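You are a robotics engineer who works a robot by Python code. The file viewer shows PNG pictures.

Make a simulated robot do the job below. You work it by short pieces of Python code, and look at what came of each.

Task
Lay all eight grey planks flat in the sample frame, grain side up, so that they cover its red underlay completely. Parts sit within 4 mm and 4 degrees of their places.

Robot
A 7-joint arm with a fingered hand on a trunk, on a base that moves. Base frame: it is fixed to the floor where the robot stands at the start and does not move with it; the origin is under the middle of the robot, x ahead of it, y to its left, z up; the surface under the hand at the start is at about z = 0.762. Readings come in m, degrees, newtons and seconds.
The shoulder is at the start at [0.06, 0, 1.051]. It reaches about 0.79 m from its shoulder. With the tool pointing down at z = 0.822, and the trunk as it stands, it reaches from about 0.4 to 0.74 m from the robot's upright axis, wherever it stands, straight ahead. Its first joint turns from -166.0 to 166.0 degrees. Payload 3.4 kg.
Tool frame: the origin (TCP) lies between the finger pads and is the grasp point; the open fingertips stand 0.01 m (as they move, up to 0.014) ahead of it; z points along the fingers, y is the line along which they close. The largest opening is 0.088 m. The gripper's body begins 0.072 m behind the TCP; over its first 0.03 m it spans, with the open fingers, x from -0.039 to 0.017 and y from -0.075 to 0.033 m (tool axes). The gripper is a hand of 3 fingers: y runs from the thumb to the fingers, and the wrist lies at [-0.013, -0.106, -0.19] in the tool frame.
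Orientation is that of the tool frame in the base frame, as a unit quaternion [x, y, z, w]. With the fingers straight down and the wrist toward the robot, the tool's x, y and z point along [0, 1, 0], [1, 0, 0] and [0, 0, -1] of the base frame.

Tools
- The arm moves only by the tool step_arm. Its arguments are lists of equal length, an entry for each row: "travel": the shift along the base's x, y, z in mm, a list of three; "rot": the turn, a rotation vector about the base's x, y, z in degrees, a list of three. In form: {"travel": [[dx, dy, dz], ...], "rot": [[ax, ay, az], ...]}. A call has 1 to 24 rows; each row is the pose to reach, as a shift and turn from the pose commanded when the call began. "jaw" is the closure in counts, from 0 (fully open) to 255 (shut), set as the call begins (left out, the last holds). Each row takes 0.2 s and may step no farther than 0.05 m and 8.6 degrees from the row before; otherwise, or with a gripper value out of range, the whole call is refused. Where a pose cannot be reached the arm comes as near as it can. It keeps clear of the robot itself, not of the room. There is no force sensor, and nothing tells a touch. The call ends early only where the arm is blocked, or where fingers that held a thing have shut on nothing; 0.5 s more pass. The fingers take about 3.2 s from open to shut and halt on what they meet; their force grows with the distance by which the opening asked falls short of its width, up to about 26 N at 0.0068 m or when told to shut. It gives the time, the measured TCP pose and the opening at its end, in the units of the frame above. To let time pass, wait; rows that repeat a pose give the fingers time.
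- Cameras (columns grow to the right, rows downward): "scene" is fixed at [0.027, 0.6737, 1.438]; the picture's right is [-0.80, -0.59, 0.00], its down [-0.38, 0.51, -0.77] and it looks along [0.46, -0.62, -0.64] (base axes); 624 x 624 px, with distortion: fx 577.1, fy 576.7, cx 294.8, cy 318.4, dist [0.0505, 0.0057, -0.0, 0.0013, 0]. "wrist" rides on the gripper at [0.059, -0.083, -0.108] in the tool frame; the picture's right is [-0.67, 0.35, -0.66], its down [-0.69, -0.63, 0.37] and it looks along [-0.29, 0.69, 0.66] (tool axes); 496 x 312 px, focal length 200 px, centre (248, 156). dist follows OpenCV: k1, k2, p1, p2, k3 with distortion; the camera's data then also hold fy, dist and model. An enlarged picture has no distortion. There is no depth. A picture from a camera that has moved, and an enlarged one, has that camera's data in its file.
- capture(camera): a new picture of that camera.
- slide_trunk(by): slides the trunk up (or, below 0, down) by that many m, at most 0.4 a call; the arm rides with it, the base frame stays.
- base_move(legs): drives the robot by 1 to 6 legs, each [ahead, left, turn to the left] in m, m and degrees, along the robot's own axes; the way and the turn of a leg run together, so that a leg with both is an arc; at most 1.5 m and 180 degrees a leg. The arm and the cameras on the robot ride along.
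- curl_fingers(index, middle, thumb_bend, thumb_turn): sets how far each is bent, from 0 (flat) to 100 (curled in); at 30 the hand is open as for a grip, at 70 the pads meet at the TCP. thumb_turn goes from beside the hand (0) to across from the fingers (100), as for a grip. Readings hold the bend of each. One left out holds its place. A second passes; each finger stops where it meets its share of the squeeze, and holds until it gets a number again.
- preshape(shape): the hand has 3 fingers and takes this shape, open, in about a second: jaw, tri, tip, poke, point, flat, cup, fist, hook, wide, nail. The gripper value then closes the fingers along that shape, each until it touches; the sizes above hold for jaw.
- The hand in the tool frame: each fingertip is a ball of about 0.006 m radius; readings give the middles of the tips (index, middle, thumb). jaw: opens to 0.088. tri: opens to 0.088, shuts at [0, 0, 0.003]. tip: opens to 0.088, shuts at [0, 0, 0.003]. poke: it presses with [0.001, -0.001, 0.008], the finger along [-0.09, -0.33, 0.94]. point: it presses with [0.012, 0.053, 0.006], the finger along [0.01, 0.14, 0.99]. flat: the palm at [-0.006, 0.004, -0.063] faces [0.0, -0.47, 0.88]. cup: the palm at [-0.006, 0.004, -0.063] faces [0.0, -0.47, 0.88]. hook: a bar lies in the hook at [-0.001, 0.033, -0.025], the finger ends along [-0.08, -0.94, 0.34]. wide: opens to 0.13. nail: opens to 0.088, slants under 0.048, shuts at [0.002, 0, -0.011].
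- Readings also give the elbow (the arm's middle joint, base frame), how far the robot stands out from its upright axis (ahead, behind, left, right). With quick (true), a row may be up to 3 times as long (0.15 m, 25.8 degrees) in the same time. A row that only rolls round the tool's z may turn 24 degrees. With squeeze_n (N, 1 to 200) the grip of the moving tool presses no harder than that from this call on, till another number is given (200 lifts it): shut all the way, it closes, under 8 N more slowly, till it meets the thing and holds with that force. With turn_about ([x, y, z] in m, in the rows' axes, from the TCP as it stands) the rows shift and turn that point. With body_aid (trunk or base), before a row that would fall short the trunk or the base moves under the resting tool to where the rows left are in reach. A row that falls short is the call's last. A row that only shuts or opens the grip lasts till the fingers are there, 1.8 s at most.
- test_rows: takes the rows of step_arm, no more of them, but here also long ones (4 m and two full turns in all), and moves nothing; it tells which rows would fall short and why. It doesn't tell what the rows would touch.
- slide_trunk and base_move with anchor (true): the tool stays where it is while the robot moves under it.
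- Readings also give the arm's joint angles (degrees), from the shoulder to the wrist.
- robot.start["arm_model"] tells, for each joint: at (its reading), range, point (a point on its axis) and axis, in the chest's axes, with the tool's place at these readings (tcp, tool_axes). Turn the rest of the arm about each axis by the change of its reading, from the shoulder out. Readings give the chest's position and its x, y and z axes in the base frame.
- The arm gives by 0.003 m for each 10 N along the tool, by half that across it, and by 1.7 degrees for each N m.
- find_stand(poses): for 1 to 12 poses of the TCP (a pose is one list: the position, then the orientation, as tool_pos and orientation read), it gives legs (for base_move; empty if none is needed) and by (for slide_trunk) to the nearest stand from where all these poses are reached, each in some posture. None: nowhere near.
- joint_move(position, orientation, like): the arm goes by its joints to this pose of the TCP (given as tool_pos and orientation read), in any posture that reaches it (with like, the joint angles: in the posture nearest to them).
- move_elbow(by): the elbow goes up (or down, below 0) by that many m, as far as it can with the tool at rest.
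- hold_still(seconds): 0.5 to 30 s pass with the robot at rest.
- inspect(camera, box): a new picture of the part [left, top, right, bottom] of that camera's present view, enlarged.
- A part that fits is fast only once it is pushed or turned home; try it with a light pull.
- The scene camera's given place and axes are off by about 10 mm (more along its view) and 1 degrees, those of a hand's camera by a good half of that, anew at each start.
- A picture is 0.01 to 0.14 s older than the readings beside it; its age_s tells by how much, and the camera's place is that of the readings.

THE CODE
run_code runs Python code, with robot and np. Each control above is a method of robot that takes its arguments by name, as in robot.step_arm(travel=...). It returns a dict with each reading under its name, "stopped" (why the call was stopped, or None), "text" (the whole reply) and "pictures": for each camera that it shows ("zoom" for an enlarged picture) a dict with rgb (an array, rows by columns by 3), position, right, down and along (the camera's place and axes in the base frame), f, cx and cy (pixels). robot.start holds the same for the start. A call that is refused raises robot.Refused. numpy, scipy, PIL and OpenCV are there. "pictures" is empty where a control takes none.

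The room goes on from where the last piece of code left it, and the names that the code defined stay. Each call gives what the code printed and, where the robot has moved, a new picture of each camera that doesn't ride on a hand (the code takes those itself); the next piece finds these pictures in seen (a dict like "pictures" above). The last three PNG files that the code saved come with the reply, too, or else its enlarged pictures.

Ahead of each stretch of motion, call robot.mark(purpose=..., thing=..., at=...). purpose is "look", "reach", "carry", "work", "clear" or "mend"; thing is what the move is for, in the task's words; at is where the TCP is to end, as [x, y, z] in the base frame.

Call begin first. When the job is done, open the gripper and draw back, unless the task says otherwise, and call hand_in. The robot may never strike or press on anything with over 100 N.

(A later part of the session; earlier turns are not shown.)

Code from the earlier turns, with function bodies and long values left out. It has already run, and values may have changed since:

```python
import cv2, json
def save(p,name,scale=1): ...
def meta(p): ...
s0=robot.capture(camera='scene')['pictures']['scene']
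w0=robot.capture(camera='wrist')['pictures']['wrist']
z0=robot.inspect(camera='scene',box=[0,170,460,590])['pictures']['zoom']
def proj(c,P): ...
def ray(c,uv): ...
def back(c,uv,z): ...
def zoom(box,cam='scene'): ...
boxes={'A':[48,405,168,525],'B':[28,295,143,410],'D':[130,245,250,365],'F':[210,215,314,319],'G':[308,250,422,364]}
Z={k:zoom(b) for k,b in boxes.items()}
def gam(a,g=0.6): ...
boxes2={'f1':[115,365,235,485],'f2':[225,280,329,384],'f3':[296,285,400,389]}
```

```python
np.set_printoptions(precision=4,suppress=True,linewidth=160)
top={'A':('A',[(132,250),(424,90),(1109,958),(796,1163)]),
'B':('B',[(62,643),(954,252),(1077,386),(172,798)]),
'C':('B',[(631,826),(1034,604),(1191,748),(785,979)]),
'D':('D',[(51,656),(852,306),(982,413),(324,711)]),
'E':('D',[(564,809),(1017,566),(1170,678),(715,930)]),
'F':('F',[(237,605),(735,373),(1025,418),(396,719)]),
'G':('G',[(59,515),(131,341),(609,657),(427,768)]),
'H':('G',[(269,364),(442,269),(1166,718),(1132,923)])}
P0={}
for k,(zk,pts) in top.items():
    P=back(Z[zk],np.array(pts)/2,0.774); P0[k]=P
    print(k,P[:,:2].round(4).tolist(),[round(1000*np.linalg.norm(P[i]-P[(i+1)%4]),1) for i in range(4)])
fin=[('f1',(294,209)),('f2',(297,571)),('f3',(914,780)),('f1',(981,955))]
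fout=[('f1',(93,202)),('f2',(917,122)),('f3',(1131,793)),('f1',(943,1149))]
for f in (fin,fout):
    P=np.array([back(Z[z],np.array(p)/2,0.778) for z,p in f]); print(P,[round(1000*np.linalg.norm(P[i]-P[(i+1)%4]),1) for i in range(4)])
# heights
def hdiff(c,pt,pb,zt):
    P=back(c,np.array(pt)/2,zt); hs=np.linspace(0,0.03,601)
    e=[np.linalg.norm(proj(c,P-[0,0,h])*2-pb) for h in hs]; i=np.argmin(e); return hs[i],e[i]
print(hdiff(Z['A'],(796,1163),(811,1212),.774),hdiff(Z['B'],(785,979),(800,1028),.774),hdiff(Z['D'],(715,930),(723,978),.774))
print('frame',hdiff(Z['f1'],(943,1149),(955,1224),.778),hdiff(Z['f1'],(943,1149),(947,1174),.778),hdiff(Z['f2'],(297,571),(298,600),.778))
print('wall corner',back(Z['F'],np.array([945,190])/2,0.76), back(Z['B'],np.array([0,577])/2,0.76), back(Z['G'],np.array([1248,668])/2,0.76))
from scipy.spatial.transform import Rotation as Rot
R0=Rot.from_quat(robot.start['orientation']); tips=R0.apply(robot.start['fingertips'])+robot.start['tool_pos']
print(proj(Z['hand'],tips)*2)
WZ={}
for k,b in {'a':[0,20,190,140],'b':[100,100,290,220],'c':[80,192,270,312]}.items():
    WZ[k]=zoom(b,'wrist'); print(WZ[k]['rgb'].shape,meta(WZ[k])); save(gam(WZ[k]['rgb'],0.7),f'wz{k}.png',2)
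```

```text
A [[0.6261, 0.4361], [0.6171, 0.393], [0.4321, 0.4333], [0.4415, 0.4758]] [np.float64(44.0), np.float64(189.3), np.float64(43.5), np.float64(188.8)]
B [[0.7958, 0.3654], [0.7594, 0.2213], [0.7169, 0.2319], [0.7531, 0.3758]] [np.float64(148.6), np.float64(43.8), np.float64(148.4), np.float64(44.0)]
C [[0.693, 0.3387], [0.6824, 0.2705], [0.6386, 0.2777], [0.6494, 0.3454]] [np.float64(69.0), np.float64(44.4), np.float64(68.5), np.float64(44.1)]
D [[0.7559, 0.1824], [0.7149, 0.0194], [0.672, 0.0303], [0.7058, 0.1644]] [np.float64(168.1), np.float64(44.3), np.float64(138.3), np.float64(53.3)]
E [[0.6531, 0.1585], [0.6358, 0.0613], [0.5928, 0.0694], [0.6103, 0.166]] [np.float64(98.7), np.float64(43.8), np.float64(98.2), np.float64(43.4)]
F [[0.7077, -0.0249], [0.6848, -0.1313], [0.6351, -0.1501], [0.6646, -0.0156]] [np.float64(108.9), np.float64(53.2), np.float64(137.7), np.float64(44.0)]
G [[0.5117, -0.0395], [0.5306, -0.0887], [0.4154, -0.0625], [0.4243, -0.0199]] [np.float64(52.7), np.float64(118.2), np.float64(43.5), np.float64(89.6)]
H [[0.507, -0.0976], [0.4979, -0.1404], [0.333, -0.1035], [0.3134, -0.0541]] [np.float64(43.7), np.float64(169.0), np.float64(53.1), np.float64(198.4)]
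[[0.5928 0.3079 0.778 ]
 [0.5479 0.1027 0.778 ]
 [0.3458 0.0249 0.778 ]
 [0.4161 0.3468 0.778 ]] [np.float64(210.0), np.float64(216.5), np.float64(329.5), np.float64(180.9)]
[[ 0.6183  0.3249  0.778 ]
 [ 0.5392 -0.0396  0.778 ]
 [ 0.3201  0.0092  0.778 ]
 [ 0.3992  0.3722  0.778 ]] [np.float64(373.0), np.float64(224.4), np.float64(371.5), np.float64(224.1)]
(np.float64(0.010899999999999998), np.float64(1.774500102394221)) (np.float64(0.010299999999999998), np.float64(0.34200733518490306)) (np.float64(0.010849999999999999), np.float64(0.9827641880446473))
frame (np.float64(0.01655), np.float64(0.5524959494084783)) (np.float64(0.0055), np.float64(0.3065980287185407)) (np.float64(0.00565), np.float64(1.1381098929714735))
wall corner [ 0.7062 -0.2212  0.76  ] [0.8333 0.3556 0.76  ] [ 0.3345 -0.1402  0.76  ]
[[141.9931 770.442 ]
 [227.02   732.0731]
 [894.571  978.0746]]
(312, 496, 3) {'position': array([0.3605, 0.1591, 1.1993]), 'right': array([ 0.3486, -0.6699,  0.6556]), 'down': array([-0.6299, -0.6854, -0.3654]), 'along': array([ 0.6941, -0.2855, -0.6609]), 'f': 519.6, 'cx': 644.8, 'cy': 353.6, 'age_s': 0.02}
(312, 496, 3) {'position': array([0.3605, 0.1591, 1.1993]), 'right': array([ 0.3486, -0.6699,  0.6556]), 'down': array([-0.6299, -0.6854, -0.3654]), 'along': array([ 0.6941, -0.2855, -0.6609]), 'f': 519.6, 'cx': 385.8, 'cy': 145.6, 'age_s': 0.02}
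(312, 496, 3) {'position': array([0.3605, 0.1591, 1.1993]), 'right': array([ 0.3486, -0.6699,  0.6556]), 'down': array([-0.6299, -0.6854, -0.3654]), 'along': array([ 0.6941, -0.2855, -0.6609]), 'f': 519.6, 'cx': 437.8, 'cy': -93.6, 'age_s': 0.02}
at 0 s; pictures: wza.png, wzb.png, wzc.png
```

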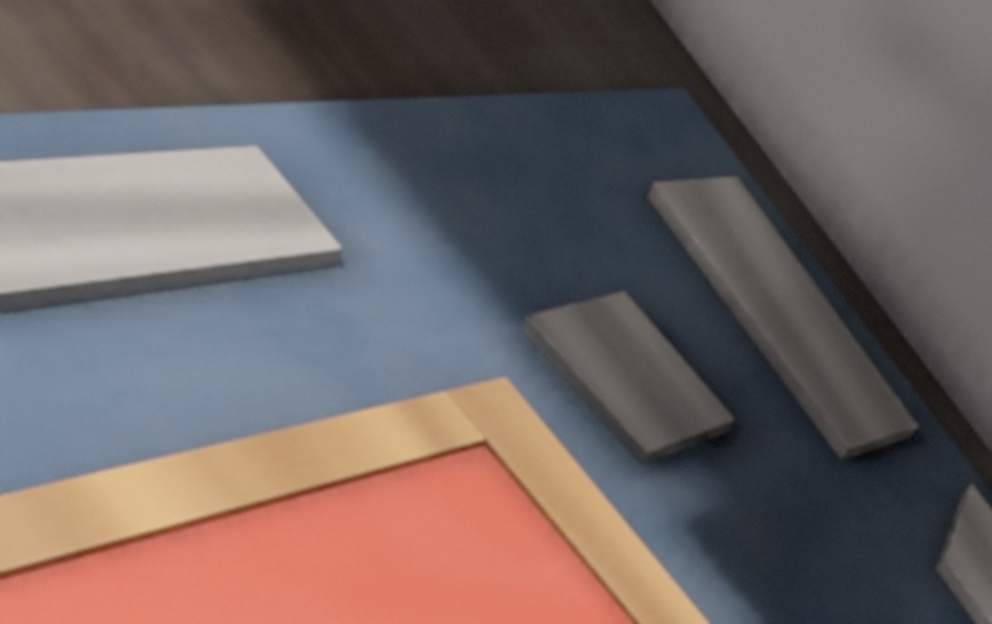

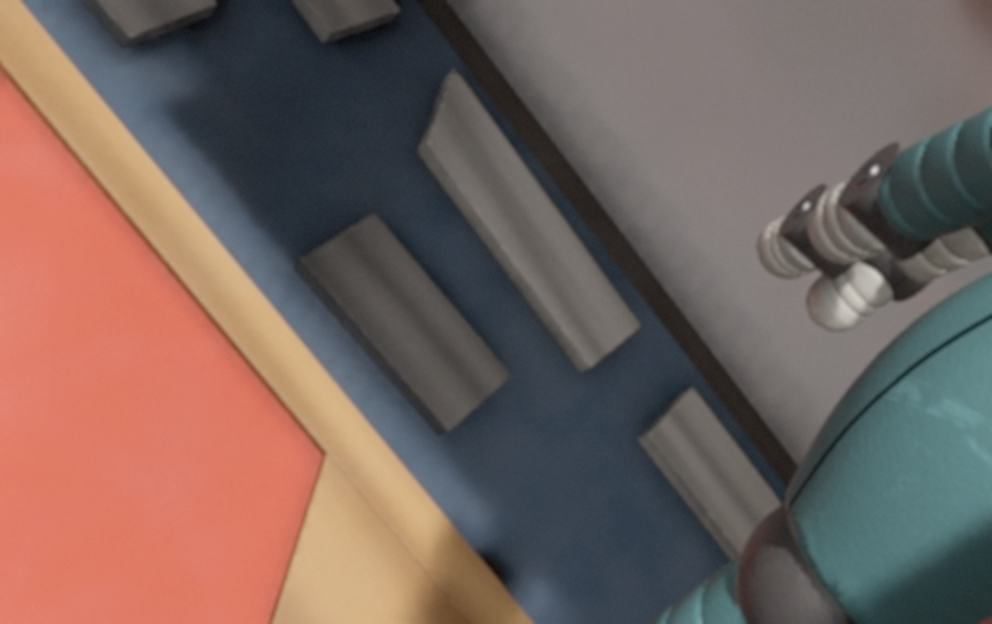

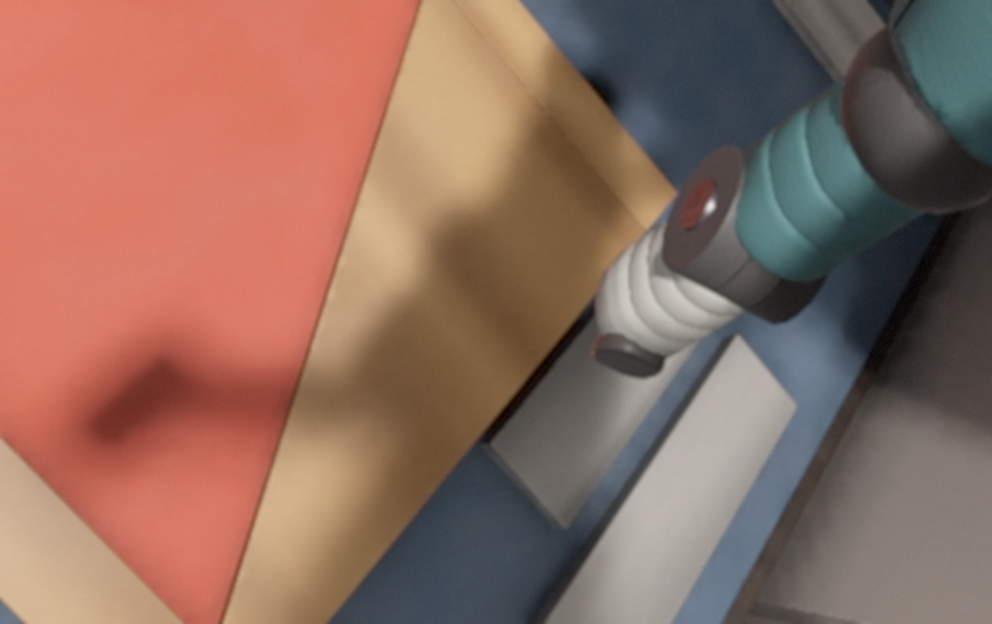

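```python
th=np.radians(-12.3); U=np.array([np.cos(th),np.sin(th),0]); V=np.array([-np.sin(th),np.cos(th),0])
def uv(P): P=np.asarray(P); return np.stack([P@U,P@V,P[...,2]],-1)
print('wardrobe front corner',uv(back(Z['G'],np.array([930,470])/2,0.76)),'floor line',uv(back(s0,np.array([[430,393],[472,361]]),0.0)))
print('desk front',uv(back(z0,np.array([[1237,497],[180,1245]])/2,0.76)))
# cabinet lower front edge: intersection of two planes
def plane(c,a,b):
    n=np.cross(ray(c,a),ray(c,b)); n/=np.linalg.norm(n); return n,n@c['position']
n1,d1=plane(s0,[0,151],[300,71])
for a,b in [((826,0),(945,230)),((750,0),(890,262))]:
    n2,d2=plane(w0,np.array(a)/2,np.array(b)/2)
    for v in (0,0.3): print('cab',uv(np.linalg.solve(np.array([n1,n2,V]),[d1,d2,v])))
for k in P0: print(k,uv(P0[k])[:,:2].round(4).tolist())
for zz in (0.75,0.8,0.85): print('platform',zz,back(s0,np.array([[432,425],[518,308]]),zz))
save(zoom([250,0,624,374]),'a.png',2); save(zoom([300,300,624,624]),'b.png',2)
```

```text
wardrobe front corner [ 0.4295 -0.0672  0.76  ] floor line [[ 0.5902 -0.5588  0.    ]
 [ 0.5906 -0.7938  0.    ]]
desk front [[ 0.2785 -0.0628  0.76  ]
 [ 0.2788  0.662   0.76  ]]
cab [ 0.443  -0.      1.2126]
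cab [0.4431 0.3    1.2132]
cab [ 0.4702 -0.      1.2017]
cab [0.4659 0.3    1.204 ]
A [[0.5188, 0.5595], [0.5192, 0.5155], [0.3299, 0.5154], [0.33, 0.5589]]
B [[0.6997, 0.5265], [0.6948, 0.378], [0.651, 0.3793], [0.6557, 0.5276]]
C [[0.6049, 0.4785], [0.6091, 0.4097], [0.5647, 0.4074], [0.5609, 0.4758]]
D [[0.6997, 0.3393], [0.6944, 0.1712], [0.6501, 0.1728], [0.6545, 0.311]]
E [[0.6043, 0.294], [0.6082, 0.1953], [0.5644, 0.1941], [0.561, 0.2922]]
F [[0.6967, 0.1265], [0.6971, 0.0176], [0.6525, -0.0114], [0.6527, 0.1264]]
G [[0.5084, 0.0704], [0.5373, 0.0263], [0.4192, 0.0275], [0.4188, 0.071]]
H [[0.5162, 0.0127], [0.5164, -0.0311], [0.3474, -0.0302], [0.3177, 0.0139]]
platform 0.75 [[ 0.2011  0.0882  0.75  ]
 [ 0.1988 -0.2673  0.75  ]]
platform 0.8 [[ 0.1885  0.1307  0.8   ]
 [ 0.1863 -0.1989  0.8   ]]
platform 0.85 [[ 0.1758  0.1733  0.85  ]
 [ 0.1739 -0.1305  0.85  ]]
at 0 s; pictures: a.png, b.png
```

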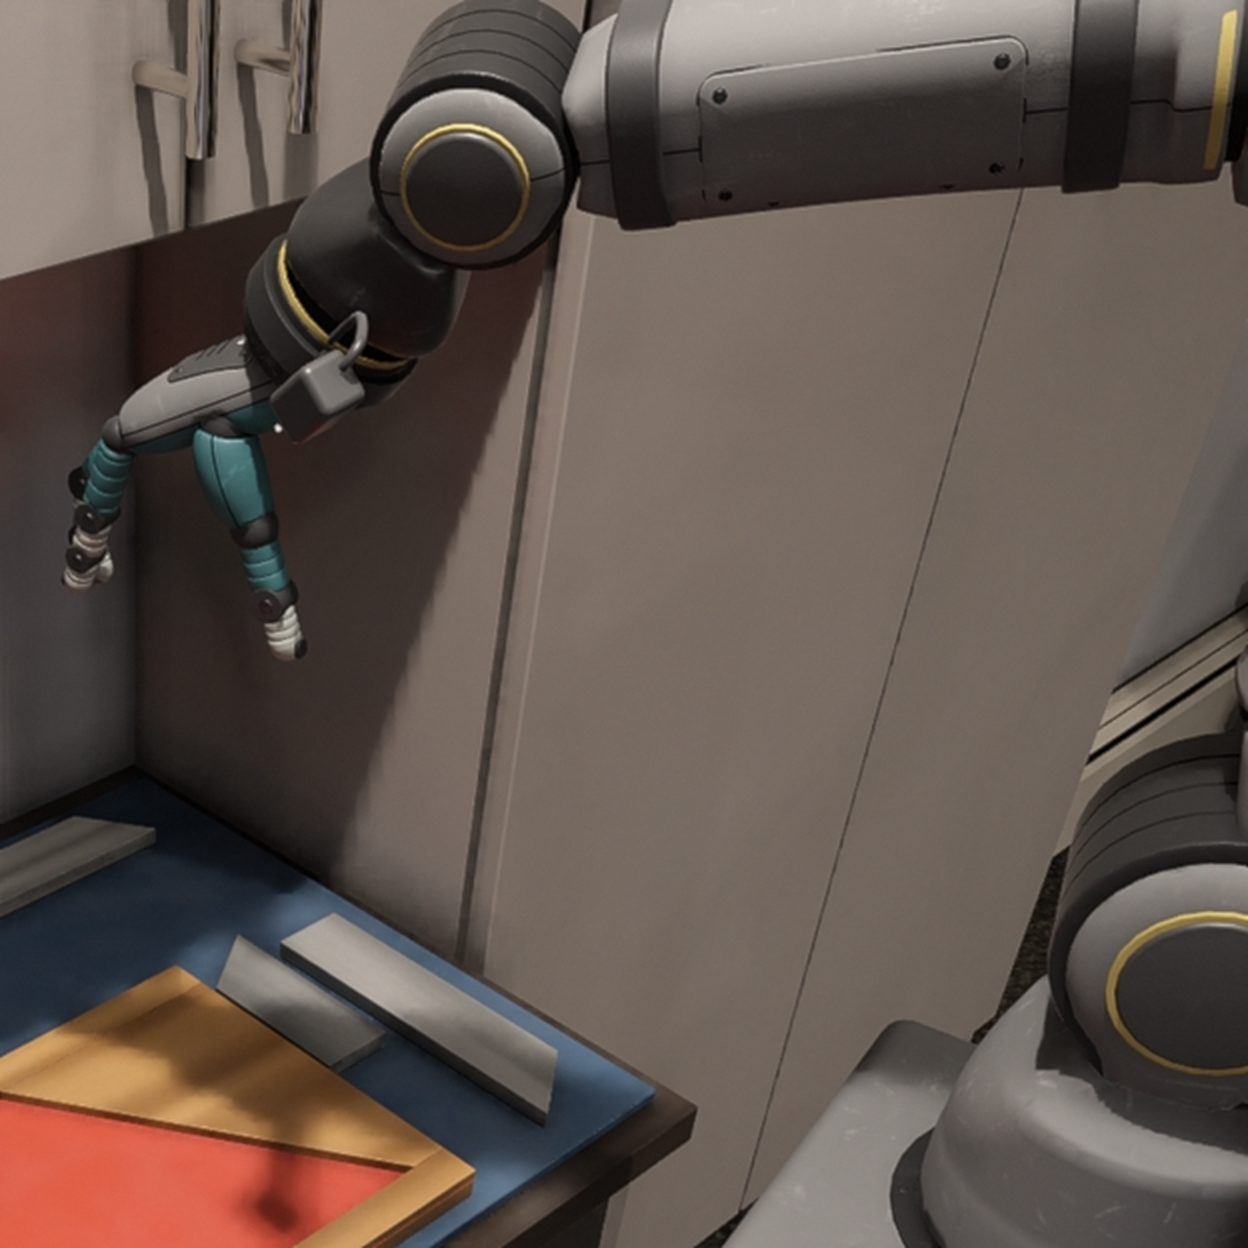

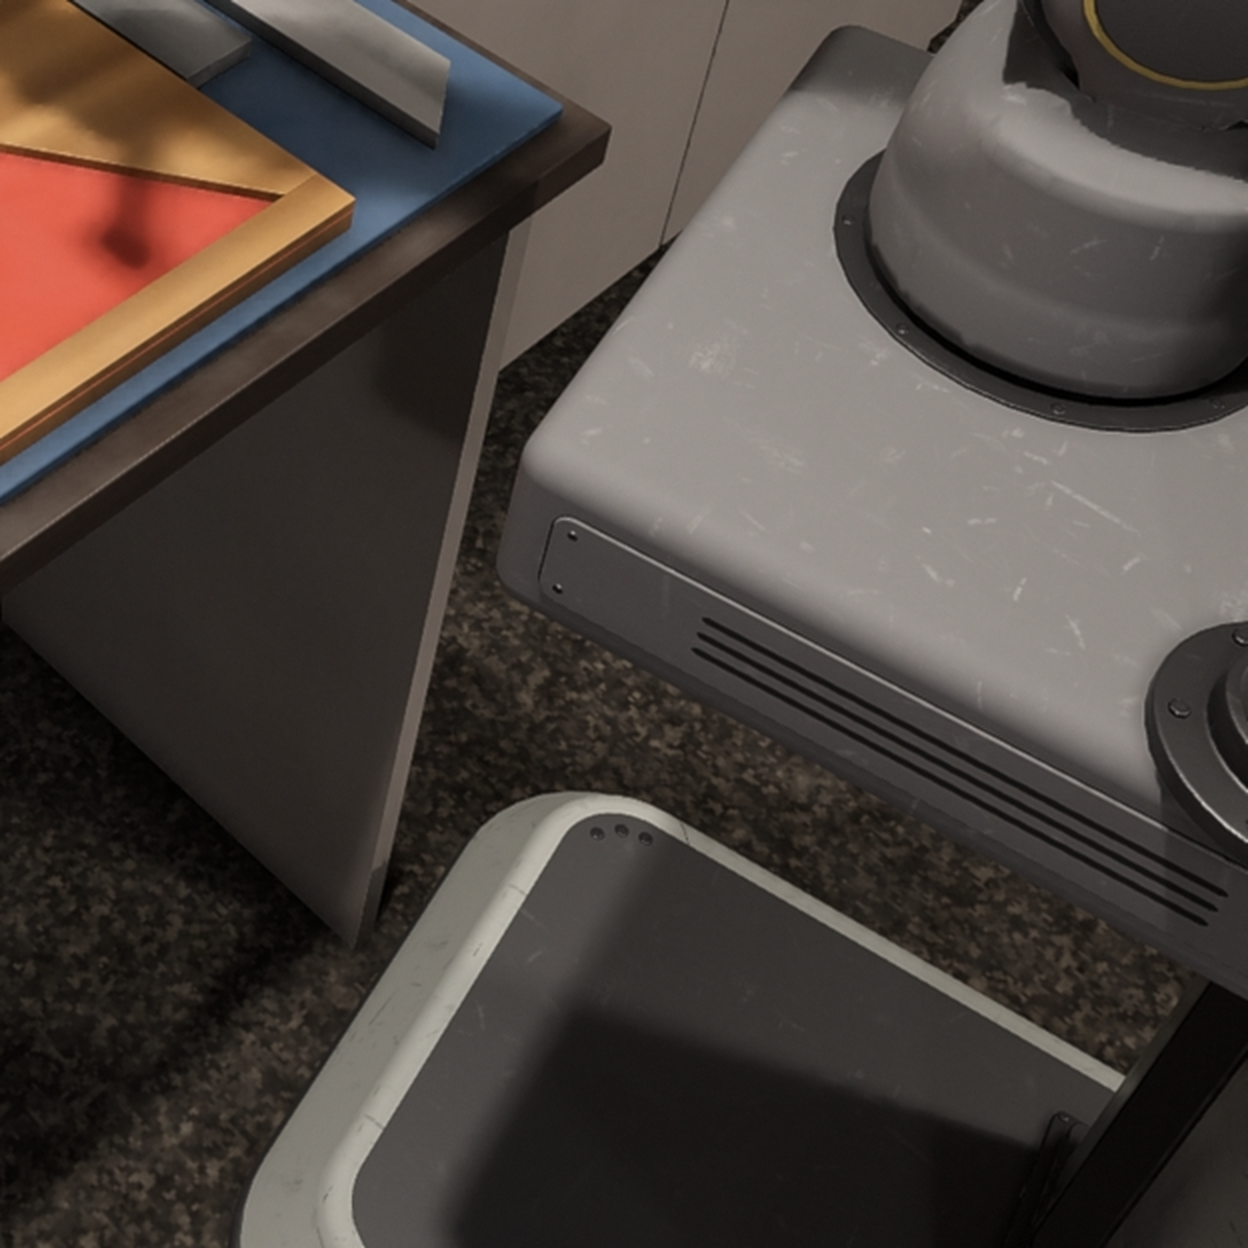

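```python
from scipy.optimize import least_squares
from scipy.ndimage import map_coordinates, gaussian_filter, gaussian_filter1d
r=robot.capture(camera='wrist'); print({k:v for k,v in r.items() if k not in('pictures',)})
for k,b in {'d':[0,110,140,198],'e':[20,224,160,312],'f':[40,65,140,128],'g':[150,240,264,312],'t':[230,115,330,178],'u':[160,215,260,278]}.items():
    WZ[k]=zoom(b,'wrist')
def mont(ps,cols=2,scale=2,g=0.7):
    ims=[cv2.resize(gam(p['rgb'] if isinstance(p,dict) else p,g),None,fx=scale,fy=scale,interpolation=cv2.INTER_CUBIC) for p in ps]
    while len(ims)%cols: ims.append(np.zeros_like(ims[0]))
    return np.vstack([np.hstack(ims[i:i+cols]) for i in range(0,len(ims),cols)])
save(mont([WZ['d'],WZ['e']],1),'a.png'); save(mont([WZ['t'],WZ['u']],1),'b.png')
print(proj(WZ['t'],tips)*2,proj(WZ['u'],tips)*2)
print(R0.inv().apply(w0['position']-robot.start['tool_pos']),R0.inv().apply([w0['right'],w0['down'],w0['along']]))
```

```text
{'stopped': None, 'text': 'taken', 'taken': ''}
[[ 298.4023  311.7338]
 [ 399.4452  434.4052]
 [-149.9587 1415.6817]] [[ 991.8023 -678.6662]
 [1092.8452 -555.9948]
 [ 543.4413  425.2817]]
[ 0.0591 -0.084  -0.1064] [[-0.668   0.3486 -0.6575]
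 [-0.6864 -0.6299  0.3635]
 [-0.2874  0.6941  0.6601]]
at 0 s; pictures: a.png, b.png
```

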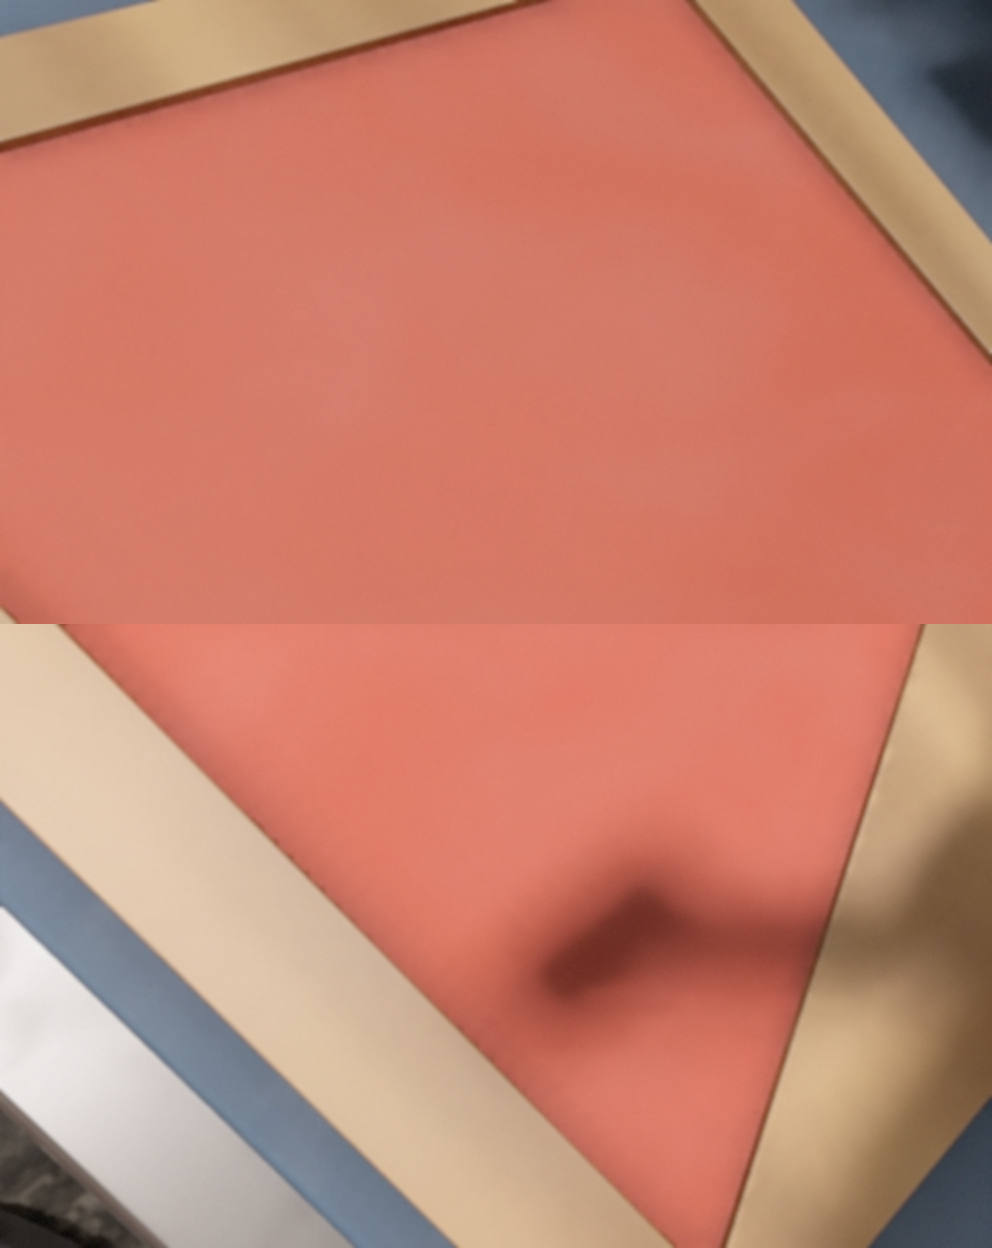

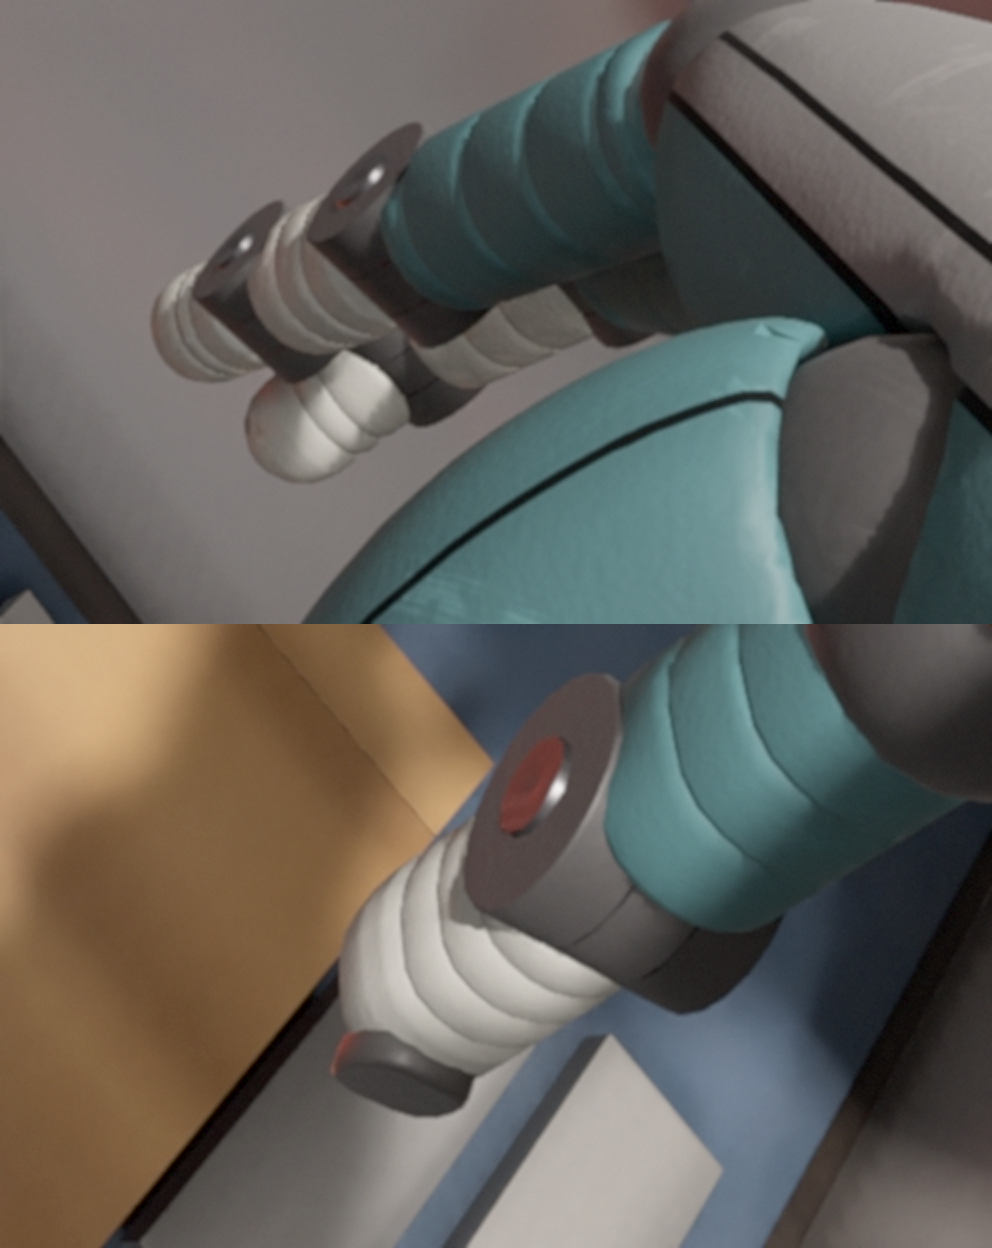

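```python
def Rc(c):
    M=np.array([c['right'],c['down'],c['along']]).T; u_,_,vt=np.linalg.svd(M); return u_@vt
def nrm(c,uv_): 
    uv_=np.asarray(uv_,float); return np.stack([(uv_[...,0]-c['cx'])/c['f'],(uv_[...,1]-c['cy'])/c['f']],-1)
def rv(v): return Rot.from_rotvec(v).as_matrix()
def Rz(a): return rv([0,0,a])
PAR={};PRI={}
def addp(n,v,s): PAR[n]=np.atleast_1d(np.array(v,float)); PRI[n]=(PAR[n].copy(),np.broadcast_to(np.array(s,float),PAR[n].shape).copy())
d2r=np.pi/180
addp('sc',np.zeros(6),[.01,.01,.015,d2r,d2r,d2r]); addp('wc',np.zeros(6),[.005,.005,.008,.6*d2r,.6*d2r,.6*d2r])
addp('zm',0.762,0.02); addp('t',0.0105,0.002); addp('hf',0.016,0.003); addp('hu',0.0105,0.003); addp('W',0.044,0.003); addp('sl',2/3,0.05)
LEN=dict(A=.189,B=.149,C=.069,E=.099,D=.153,F=.123,G=.103,H=.183)
for k in LEN: addp('L'+k,LEN[k],0.01)
# plank local x runs from square end to slanted end; long side on local -y
yaw0=dict(A=-12,B=-104,C=-99,E=-100,D=76,F=-102,G=-13,H=168)
for k in LEN: addp('p'+k,[*P0[k].mean(0)[:2],yaw0[k]*d2r],[.1,.1,1])
addp('fr',[0.4161,0.3468,th],[.1,.1,1]); addp('fd',[.181,.33,.022,.022,.022,.021],0.01)
def plank_local(p,k):
    L=p['L'+k][0];W=p['W'][0]; s=p['sl'][0]*W/2 if k in 'DFGH' else 0
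    return np.array([[-L/2,W/2,0],[L/2-s,W/2,0],[L/2+s,-W/2,0],[-L/2,-W/2,0]])
def verts(p,o):
    if o in('fi','fo'):
        w,l,a,b,c,d=p['fd']
        Q=np.array([[0,0,0],[w,0,0],[w,-l+w*p['sl'][0],0],[0,-l,0]]) if o=='fi' else np.array([[-a,c,0],[w+b,c,0],[w+b,-l-d,0],[-a,-l-d,0]])
        Q=Q@Rz(p['fr'][2]).T+[p['fr'][0],p['fr'][1],p['zm'][0]]
        return np.vstack([Q+[0,0,p['hf'][0]],Q+[0,0,p['hu'][0] if o=='fi' else 0]])
    q=p['p'+o]; Q=plank_local(p,o[0])@Rz(q[2]).T+[q[0],q[1],p['zm'][0]+(p['hu'][0] if '_in' in o else 0)]
    return np.vstack([Q+[0,0,p['t'][0]],Q])
VIEW={}  # name -> dict(cam pos,R, reading)
CAMT=np.array([0.059,-0.083,-0.108]); CAMR=R0.inv().as_matrix()@Rc(w0)
def addview(n,c,r):
    VIEW[n]=dict(p=np.array(c['position']),R=Rc(c),r={k:v for k,v in r.items() if k not in('pictures','text')}); addp('v'+n,np.zeros(6),[.0006]*3+[.1*d2r]*3)
def toolpose(p,n):
    v=VIEW[n]; e=p['v'+n]; Rt=v['R']@CAMR.T; pt=v['p']-Rt@CAMT
    return pt+e[:3],rv(e[3:])@Rt
SP,SR=np.array(s0['position']),Rc(s0)
def campose(p,n):
    if n=='s': e=p['sc']; return SP+SR@e[:3],SR@rv(e[3:])
    pt,Rt=toolpose(p,n); R=Rt@CAMR; e=p['wc']; return pt+Rt@CAMT+R@e[:3],R@rv(e[3:])
def cal(c,n='s'):
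    q,R=campose(PAR,n); d=dict(c); d.update(position=q,right=R[:,0],down=R[:,1],along=R[:,2]); return d
addview('0',w0,robot.start)
PTS=[];TIPS=[];LINES=[]
def addpt(n,c,o,px,i=None,sig=1.0):
    px=np.array(px)/2
    if i is None: i=int(np.argmin(np.linalg.norm(proj(cal(c,n),verts(PAR,o)[:4])-px,axis=1)))
    PTS.append((n,o,i,nrm(c,px),sig/c['f']))
for k,(zk,pts) in top.items():
    for q in pts: addpt('s',Z[zk],k,q)
for z,q in fin: addpt('s',Z[z],'fi',q)
for z,q in fout: addpt('s',Z[z],'fo',q)
addpt('s',Z['A'],'A',(811,1212),4,2);addpt('s',Z['B'],'C',(800,1028),7,2);addpt('s',Z['D'],'E',(723,978),7,2);addpt('s',Z['f1'],'fo',(955,1224),4);addpt('s',Z['f2'],'fi',(298,600),6)
for z,o,q,i in [('a','A',(258,146),1),('a','A',(342,249),2),('a','B',(738,176),0),('a','B',(654,182),3),('a','B',(919,426),1),('a','B',(847,450),2),('a','C',(624,291),0),('a','C',(529,317),3),('a','C',(735,419),1),('a','C',(649,452),2),('a','fo',(506,377),1),('a','fi',(486,440),1),
 ('b','D',(454,69),2),('b','D',(422,146),1),('b','D',(640,325),3),('b','D',(589,369),0),('b','E',(373,213),0),('b','E',(303,259),3),('b','E',(509,377),1),('b','E',(448,430),2),('b','fi',(326,453),2),
 ('u','fo',(494,140),2),('u','H',(611,410),0),('u','H',(724,545),3),('c','G',(567,527),3),('c','G',(490,444),0)]:
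    if o=='H': i=3-i
    addpt('0',WZ[z],o,q,i)
def addtip(cam,n,c,i,px,sig=0.0008): TIPS.append((cam,n,i,nrm(c,np.array(px)/2),sig))
for i,q in enumerate([(208,850),(288,815),(947,1078)]): addtip('s','0',Z['hand'],i,q)
addtip('0','0',WZ['t'],0,(210,323));addtip('0','0',WZ['t'],1,(302,428));addtip('0','0',WZ['u'],2,(440,352))
EXTRA=[]
def resid(p,parts=False):
    C={};Vv={}
    def cam(n):
        if n not in C: C[n]=campose(p,n)
        return C[n]
    def vc(n,o):
        if o not in Vv: Vv[o]=verts(p,o)
        if (n,o) not in Vv: q,R=cam(n); Vv[n,o]=(Vv[o]-q)@R
        return Vv[n,o]
    a=[];b=[];l=[]
    for n,o,i,m,s in PTS:
        X=vc(n,o)[i]; a.append((X[:2]/X[2]-m)/s)
    for cn,n,i,m,s in TIPS:
        pt,Rt=toolpose(p,n); q,R=cam(cn); X=(pt+Rt@VIEW[n]['r']['fingertips'][i]-q)@R; b.append((X[:2]-m*X[2])/s)
    if LINES:
        A_=np.array([vc(n,o)[i] for n,o,i,j,m,s in LINES]);B_=np.array([vc(n,o)[j] for n,o,i,j,m,s in LINES])
        N=np.cross(A_,B_); N/=np.linalg.norm(N[:,:2],axis=1)[:,None]; M=np.array([x[4] for x in LINES]); S=np.array([x[5] for x in LINES])
        l=((M*N[:,None,:2]).sum(2)+N[:,2:])/S[:,None]
    e=[np.ravel(f(p)) for f in EXTRA]
    if parts: return np.array(a),np.array(b),np.array(l),e
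    return np.concatenate([np.ravel(a),np.ravel(b),np.ravel(l)]+e)
SD={}
def solve(names=None,verbose=True):
    names=names or list(PAR); idx=np.cumsum([0]+[len(PAR[n]) for n in names])
    m=np.concatenate([PRI[n][0] for n in names]); s=np.concatenate([PRI[n][1] for n in names])
    def unp(x):
        p=dict(PAR); p.update({n:x[idx[i]:idx[i+1]] for i,n in enumerate(names)}); return p
    o=least_squares(lambda x:np.concatenate([resid(unp(x)),(x-m)/s]),np.concatenate([PAR[n] for n in names]),x_scale=0.001,loss='soft_l1',f_scale=2,max_nfev=25)
    PAR.update(unp(o.x)); sd=np.sqrt(np.diag(np.linalg.inv(o.jac.T@o.jac)))
    for i,n in enumerate(names):
        SD[n]=sd[idx[i]:idx[i+1]]
        if verbose is True or (verbose and n in verbose): print(n,PAR[n],SD[n])
    print('cost',o.cost,len(o.fun))
solve()
a,b,_,_=resid(PAR,True); print([(x[0],x[1],x[2],e.round(1)) for x,e in zip(PTS,a) if abs(e).max()>1.5]); print(b)
```

```text
sc [-0.0014 -0.0096 -0.0057 -0.0039 -0.003  -0.0125] [0.0046 0.0018 0.0059 0.0012 0.005  0.004 ]
wc [ 0.0054  0.0017 -0.0093  0.004   0.0083  0.0012] [0.0009 0.001  0.0015 0.0046 0.004  0.0044]
zm [0.7739] [0.0036]
t [0.0103] [0.0004]
hf [0.0165] [0.0005]
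hu [0.011] [0.0006]
W [0.0436] [0.0004]
sl [0.6698] [0.0034]
LA [0.187] [0.0017]
LB [0.1476] [0.0013]
LC [0.0684] [0.0007]
LE [0.098] [0.0009]
LD [0.1526] [0.0014]
LF [0.123] [0.0011]
LG [0.1029] [0.001]
LH [0.1823] [0.0016]
pA [ 0.5258  0.4392 -0.2012] [0.0029 0.0026 0.0062]
pB [ 0.7515  0.3071 -1.8042] [0.0041 0.0023 0.0067]
pC [ 0.6623  0.3152 -1.7147] [0.0034 0.002  0.0073]
pE [ 0.6223  0.1211 -1.737 ] [0.0027 0.0019 0.0073]
pD [0.7103 0.1081 1.3391] [0.0035 0.0022 0.0069]
pF [ 0.674  -0.0715 -1.7707] [0.0033 0.0031 0.0073]
pG [ 0.4733 -0.0477 -0.2051] [0.002  0.0026 0.0071]
pH [ 0.4165 -0.0951  2.9387] [0.002  0.003  0.0065]
fr [ 0.4135  0.3511 -0.2017] [0.002  0.0021 0.0061]
fd [0.1784 0.3283 0.0217 0.0215 0.0213 0.0208] [0.0016 0.0029 0.0004 0.0004 0.0003 0.0005]
v0 [-0.      0.     -0.      0.     -0.0004 -0.0001] [0.0006 0.0006 0.0006 0.0017 0.0017 0.0017]
cost 18.754385702738873 219
[('0', 'D', 1, array([ 1.9, -1. ]))]
[[-0.4461  0.2436]
 [ 0.2166 -0.2808]
 [ 0.4563 -0.585 ]
 [-0.6433 -0.5158]
 [ 0.1144  0.8761]
 [ 0.134  -0.3295]]
at 0 s; pictures: none, as the robot has not moved
```

```python
AM=robot.start['arm_model']; AP=np.array(AM['point']);AX=np.array(AM['axis']);AX/=np.linalg.norm(AX,axis=1)[:,None];AT=np.array(AM['at']);RG=np.array(AM['range'])
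def fk(q):
    R=np.eye(3);t=np.zeros(3);pts=[]
    Rs=Rot.from_rotvec(AX*((np.array(q)-AT)*d2r)[:,None]).as_matrix()
    for i in range(7):
        pts.append(R@AP[i]+t); t=t+R@(AP[i]-Rs[i]@AP[i]); R=R@Rs[i]
    return R@AM['tcp']+t,R@np.array(AM['tool_axes']).T,np.array(pts)
RD=np.array([[0,1,0],[1,0,0],[0,0,-1.]]).T
def ik(p,R,base,zc,q0,w=2e-5):
    Rb=Rz(base[2]*d2r); pl=Rb.T@(p-np.array([base[0],base[1],zc])); Rl=Rb.T@R
    def f(q):
        a,b,_=fk(q); return np.concatenate([a-pl,0.2*Rot.from_matrix(b@Rl.T).as_rotvec(),w*(q-q0)])
    o=least_squares(f,np.clip(q0,RG[:,0]+.1,RG[:,1]-.1),bounds=(RG[:,0],RG[:,1]))
    return o.x,np.linalg.norm(o.fun[:6]),fk(o.x)[2]@Rb.T+[base[0],base[1],zc]
th=PAR['fr'][2]; U=np.array([np.cos(th),np.sin(th),0]); V=np.array([-np.sin(th),np.cos(th),0])
ROW=dict(A=0,F=0,E=1,H=1,B=2,G=2,C=3,D=3)
def target(k,p=PAR):
    w,l=p['fd'][:2]; W=p['W'][0]; g=(w-4*W)/5; x=g+W/2+ROW[k]*(W+g); Lr=l-x*p['sl'][0]
    a,b=[j for j in ROW if ROW[j]==ROW[k]]; La,Lb=p['L'+a][0],p['L'+b][0]; gl=(Lr-La-Lb)/3.2
    y=-(gl+La/2) if k==a else -(2*gl+La+Lb/2)
    return np.array([x,y,0])
def f2w(q,p=PAR): return np.asarray(q)@Rz(p['fr'][2]).T+[p['fr'][0],p['fr'][1],p['zm'][0]+p['hu'][0]]
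def w2f(P,p=PAR): return (np.asarray(P)-[p['fr'][0],p['fr'][1],p['zm'][0]+p['hu'][0]])@Rz(p['fr'][2])
pickyaw=dict(A=90,F=0,E=0,H=-90,B=0,G=-90,C=0,D=0); placeyaw=dict(A=0,F=0,E=0,H=0,B=0,G=-180,C=0,D=-180)
def trystand(bu,bv,hd,zc,keys='AFEHBGCD',py=placeyaw):
    base=[*(bu*U+bv*V)[:2],hd]; print('stand',np.round(base,3),zc)
    for k in keys:
        q=np.array([0,10,0,120,0,10,0.]); p=np.array([*PAR['p'+k][:2],0.78])
        for y in np.linspace(0,pickyaw[k],4): q,e,pts=ik(p,Rz(th+y*d2r)@RD,base,zc,q)
        print(k,'pick ',q.round(0),round(e,4),uv(pts[3]).round(2))
        p2=f2w(target(k));p2[2]=0.795
        for s in np.linspace(0,1,8): q,e,pts=ik(p+(p2-p)*s,Rz(th+(pickyaw[k]*(1-s)+py[k]*s)*d2r)@RD,base,zc,q)
        print(k,'place',q.round(0),round(e,4),uv(pts[3]).round(2))
trystand(-0.01,0.25,-11.5,1.11)
trystand(-0.01,0.25,-11.5,1.11,'D',dict(D=180))
poses=[]
for k in 'AFHB':
    poses.append([*PAR['p'+k][:2],0.78,*Rot.from_matrix(Rz(th+pickyaw[k]*d2r)@RD).as_quat()])
for k in 'AFGD':
    poses.append([*f2w(target(k))[:2],0.795,*Rot.from_matrix(Rz(th+placeyaw[k]*d2r)@RD).as_quat()])
print(robot.find_stand(poses=[[float(x) for x in p] for p in poses])['text'])
print('leg',uv(back(cal(s0),np.array([392,545]),0.0)))
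```

```text
stand [  0.04    0.247 -11.5  ] 1.11
A pick  [-41.  61. -20.  91. -93. -47.  50.] 0.0 [0.24 0.4  1.21]
A place [-57.  45. -32. 144.   0. -34.  39.] 0.0 [0.18 0.41 1.27]
F pick  [ 24.  90.  13.  26.   7.  30. -33.] 0.0 [0.29 0.15 1.07]
F place [ 58.  44.  30. 143.  -5. -32. -36.] 0.0 [0.17 0.09 1.28]
E pick  [ 4. 58.  2. 91. -3. -6. -1.] 0.0 [0.29 0.23 1.22]
E place [-30.  40.  -4. 132.  28. -29.  -2.] 0.0 [0.22 0.34 1.29]
H pick  [-13.  66. -42. 101.   3.  16.  82.] 0.0 [0.3  0.28 1.19]
H place [-41.  52. -42. 137. -27. -43.  50.] 0.0 [0.23 0.38 1.25]
B pick  [-24.  88. -13.  30.  -6.  28.  32.] 0.0 [0.29 0.35 1.08]
B place [-44.  47. -27. 125.  -2. -21.  34.] 0.0 [0.21 0.39 1.27]
G pick  [ 25.  58.  14.  93. 103. -49. -44.] 0.0 [0.27 0.16 1.22]
G place [ 17.  71.  26.  66. 156. -86.  12.] 0.0 [0.3  0.19 1.16]
C pick  [ -9.  66.  20.  79.  84. -25. -82.] 0.0 [0.3  0.3  1.19]
C place [  2.  51.  25. 112.  53. -30. -49.] 0.0 [0.27 0.26 1.25]
D pick  [ 2. 75.  2. 56. -0. 12. -2.] 0.0 [0.31 0.24 1.15]
D place [-19.  87. -42.  39.  42. 101. 172.] 0.0 [0.31 0.31 1.1 ]
stand [  0.04    0.247 -11.5  ] 1.11
D pick  [ 2. 75.  2. 56. -0. 12. -2.] 0.0 [0.31 0.24 1.15]
D place [   9.   87.   40.   39.  -35.  100. -164.] 0.0 [0.31 0.23 1.1 ]
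legs: None
by: None
leg [ 0.3149 -0.0626  0.    ]
at 0 s; pictures: scene
```

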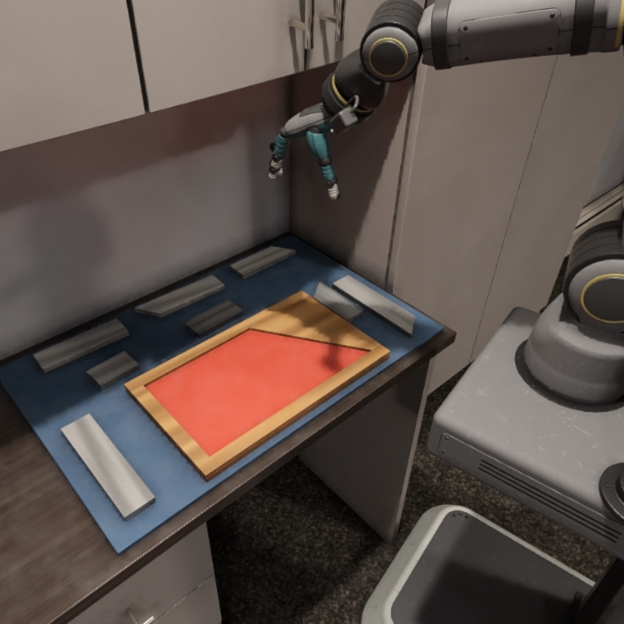

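```python
CMD=dict(p=np.array([0.444,0.1,1.092]),R=RD.copy()); LOG=[]
def ss(x): x=np.clip(x,0,1); return x*x*(3-2*x)
def path(pts,R1,turn=None,rwin=(0,1),rad=0.03,v=0.04,w=8.0,acc=0.34,p0=None,R0_=None,vend=None):
    p0=CMD['p'] if p0 is None else p0; Ra=CMD['R'] if R0_ is None else R0_
    P=[np.array(p0,float)]+[np.array(x,float) for x in pts]; D=[P[0]]
    for i in range(1,len(P)-1):
        a,b,c=P[i-1],P[i],P[i+1]; la,lb=np.linalg.norm(a-b),np.linalg.norm(c-b)
        s=b+(a-b)/la*min(rad,la/2); e=b+(c-b)/lb*min(rad,lb/2)
        for t in np.linspace(0,1,15): D.append((1-t)**2*s+2*t*(1-t)*b+t*t*e)
    D.append(P[-1]); D=np.array(D); L=np.r_[0,np.cumsum(np.linalg.norm(np.diff(D,axis=0),axis=1)+1e-9)]
    s=np.linspace(0,1,600); X=np.stack([np.interp(s*L[-1],L,D[:,i]) for i in range(3)],1)
    if turn is None: turn=Rot.from_matrix(R1@Ra.T).as_rotvec()[2]/d2r
    rest=Rot.from_matrix(Ra.T@Rz(-turn*d2r)@R1).as_rotvec()
    f=np.clip((s-rwin[0])/(rwin[1]-rwin[0]),0,1)
    if rwin!=(0,1): f=gaussian_filter1d(f,10,mode='nearest'); f=(f-f[0])/(f[-1]-f[0])
    Rf=lambda x:Rz(turn*d2r*x)@Ra@rv(rest*x)
    ang=Rot.from_matrix(Rf(0.01)@Ra.T).magnitude()/d2r*100
    m=np.r_[0,np.cumsum(np.maximum(np.diff(s)*L[-1]/v,np.diff(f)*ang/w))]
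    n=1
    while True:
        i=np.arange(n); st=np.minimum(1,np.minimum((i+0.8)*acc,(n-i-0.4)*(vend or acc)))
        if st.sum()>=m[-1]: break
        n+=1
    mm=np.cumsum(st)/st.sum()*m[-1]
    return [(np.array([np.interp(x,m,X[:,i]) for i in range(3)]),Rf(np.interp(x,m,f))) for x in mm]
def rows(T): return dict(travel=[[round(float(x),3) for x in (p-CMD['p'])*1000] for p,R in T],rot=[[round(float(x),3) for x in Rot.from_matrix(R@CMD['R'].T).as_rotvec()/d2r] for p,R in T])
def test(T):
    if len(T)>24: T=[T[int(i)] for i in np.linspace(0,len(T)-1,24).round()]
    r=robot.test_rows(**rows(T)); print(len(T),r['text']); return r
def run(T,**kw):
    global LAST
    r=robot.step_arm(**rows(T),**kw); CMD.update(p=T[-1][0].copy(),R=T[-1][1].copy()); LAST=r
    dp=(np.array(r['tool_pos'])-CMD['p'])*1000; dr=Rot.from_matrix(Rot.from_quat(r['orientation']).as_matrix()@CMD['R'].T).as_rotvec()/d2r
    LOG.append((dict(CMD),{k:v for k,v in r.items() if k!='pictures'}))
    print('rows',len(T),'t',r['t'],'stopped',r['stopped'],'pos',r['tool_pos'],'dp',dp.round(1),'dr',dr.round(2),'w',r['width'],'tips',r['fingertips'],'q',r['joint angles'],'chest',r['chest position'])
    if r['stopped'] or abs(dp).max()>4: print(r['text'])
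    return r
def RT(yaw,tilt=0): return rv(V*tilt*d2r)@Rz(yaw)@RD
pA=np.array([*PAR['pA'][:2],0.83]); RA=RT(PAR['pA'][2]+np.pi/2)
T=path([[0.455,0.2,0.94],pA+[0,0,0.045],pA],RA,rwin=(0.2,0.93),rad=0.08)
test(T+[(pA-[0,0,0.055],RA)])
q=AT.copy()
for p,R in T:
    q,e,pts=ik(p,R,[0,0,0],1.05,q); print(p.round(3),q.round(0),round(e,4),uv(pts[5]).round(3))
```

```text
17 every row is in reach
fingertips at the last pose, as now bent (base frame): [[0.531, 0.488, 0.773], [0.545, 0.486, 0.772], [0.517, 0.39, 0.774]]
[0.445 0.106 1.083] [-11. -11.   6. 115. -14.  42.  26.] 0.0 [0.313 0.159 1.273]
[0.446 0.119 1.064] [-12.  -9.   9. 116. -17.  39.  31.] 0.0 [0.312 0.172 1.254]
[0.448 0.139 1.033] [-12.  -6.  11. 118. -23.  35.  39.] 0.0 [0.31  0.192 1.223]
[0.451 0.159 1.002] [-13.  -1.  13. 120. -28.  29.  44.] 0.0 [0.31  0.207 1.192]
[0.454 0.18  0.976] [-13.   3.  14. 120. -27.  23.  38.] 0.0 [0.315 0.215 1.166]
[0.459 0.204 0.954] [-13.   9.  16. 118. -26.  18.  32.] 0.0 [0.323 0.228 1.144]
[0.465 0.232 0.936] [-10.  15.  20. 115. -25.  15.  24.] 0.0 [0.333 0.245 1.126]
[0.473 0.261 0.924] [ -7.  22.  26. 109. -25.  15.  16.] 0.0 [0.346 0.267 1.114]
[0.482 0.292 0.915] [ -5.  29.  31. 102. -25.  17.   8.] 0.0 [0.361 0.291 1.105]
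[0.491 0.323 0.907] [ -5.  38.  36.  94. -26.  20.   0.] 0.0 [0.376 0.316 1.096]
[0.501 0.354 0.898] [ -5.  47.  40.  84. -27.  25.  -9.] 0.0 [0.392 0.344 1.088]
[0.51  0.385 0.889] [ -8.  56.  44.  72. -27.  31. -19.] 0.0 [0.409 0.373 1.079]
[0.518 0.415 0.878] [-13.  66.  48.  56. -27.  39. -30.] 0.0 [0.426 0.403 1.067]
[0.525 0.438 0.858] [-21.  77.  50.  37. -26.  48. -40.] 0.0 [0.439 0.428 1.048]
[0.526 0.439 0.838] [-22.  80.  50.  34. -26.  47. -42.] 0.0 [0.44  0.43  1.028]
[0.526 0.439 0.83 ] [-22.  81.  50.  34. -26.  47. -43.] 0.0 [0.44 0.43 1.02]
at 0 s; pictures: scene
```

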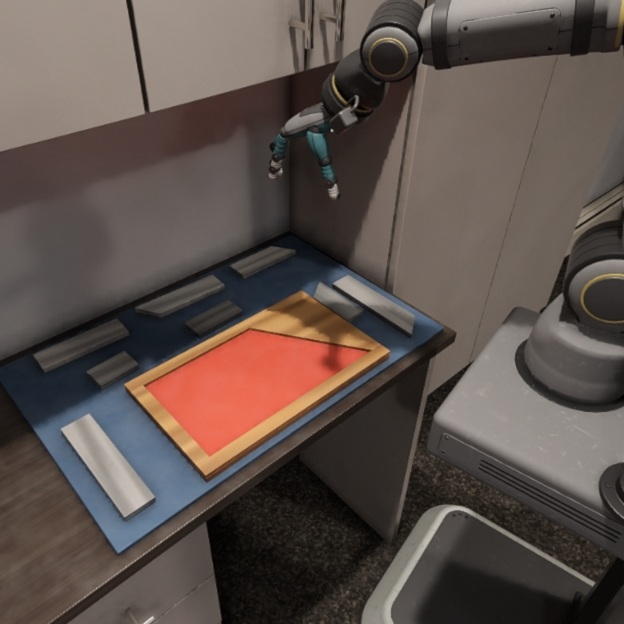

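```python
for k,b in {'f4':[150,300,254,404],'f5':[235,360,339,464],'f6':[160,380,264,484],'f7':[110,345,214,449]}.items(): Z[k]=zoom(b)
def mark(purpose,thing,at): robot.mark(purpose=purpose,thing=thing,at=[float(x) for x in at])
mark('reach','long square-ended grey plank',[*pA[:2],0.787])
r=run(T,jaw=85)
def zat(P,size=104):
    c=proj(cal(s0),P); x=int(np.clip(c[0]-size/2,0,624-size)); y=int(np.clip(c[1]-size/2,0,624-size)); return zoom([x,y,x+size,y+size])
IM={}
def snap(n):
    w=robot.capture(camera='wrist')['pictures']['wrist']; addview(n,w,LAST); VIEW[n]['cmd']=dict(CMD)
    IM[n]=dict(w=w,s=zat(np.array(LAST['tool_pos'])-[0,0,0.01]),tiles=[zoom([x,y,x+165,y+104],'wrist') for y in (0,104,208) for x in (0,165)]+[zoom([330,0,495,104],'wrist')],tip=zoom([150,140,315,244],'wrist'))
    pt,Rt=toolpose(PAR,n); print('cam-derived minus cmd',((pt-CMD['p'])*1000).round(2),(Rot.from_matrix(Rt@CMD['R'].T).as_rotvec()/d2r).round(2))
def over(c,n,objs=(),tipview=None,scale=2,g=0.7,polys=()):
    im=cv2.resize(gam(c['rgb'],g),None,fx=scale,fy=scale,interpolation=cv2.INTER_CUBIC); cc=cal(c,n)
    for Q in [verts(PAR,o)[:4] for o in objs]+list(polys):
        for i in range(len(Q)):
            S=np.linspace(Q[i],Q[(i+1)%len(Q)],41); S=S[(S-cc['position'])@cc['along']>0.02]
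            for x in proj(cc,S)*scale:
                if abs(x).max()<5000: cv2.circle(im,(int(x[0]),int(x[1])),1,(0,255,0),-1)
    if tipview:
        pt,Rt=toolpose(PAR,tipview)
        for t_,rr in zip(VIEW[tipview]['r']['fingertips'],(.0055,.0055,.0066)):
            P=pt+Rt@t_; x=proj(cc,P)*scale; cv2.circle(im,(int(x[0]),int(x[1])),int(rr*cc['f']*scale/((P-cc['position'])@cc['along'])),(255,255,0),1)
    return im
snap('1')
ALL=list('ABCDEFGH')+['fi','fo']
save(over(IM['1']['s'],'s',[],'1'),'a.png'); save(np.vstack([over(IM['1']['w'],'1',ALL,'1'),over(IM['1']['tip'],'1',ALL,'1')]),'b.png')
```

```text
rows 16 t 4.4 stopped None pos [0.5264, 0.4396, 0.8314] dp [0.6 0.4 1.4] dr [-0.01 -0.11  0.17] w 0.0596 tips [[0.0052, 0.0354, 0.0042], [-0.0091, 0.0358, 0.0033], [-0.0007, -0.0355, 0.003]] q [-22.0, 80.9, 49.4, 34.0, -25.2, 46.6, -43.2] chest [-0.0005, 0.0018, 1.0509]
cam-derived minus cmd [-0.2   0.67 -1.49] [0.07 0.06 0.17]
at 4 s; pictures: scene, a.png, b.png
```

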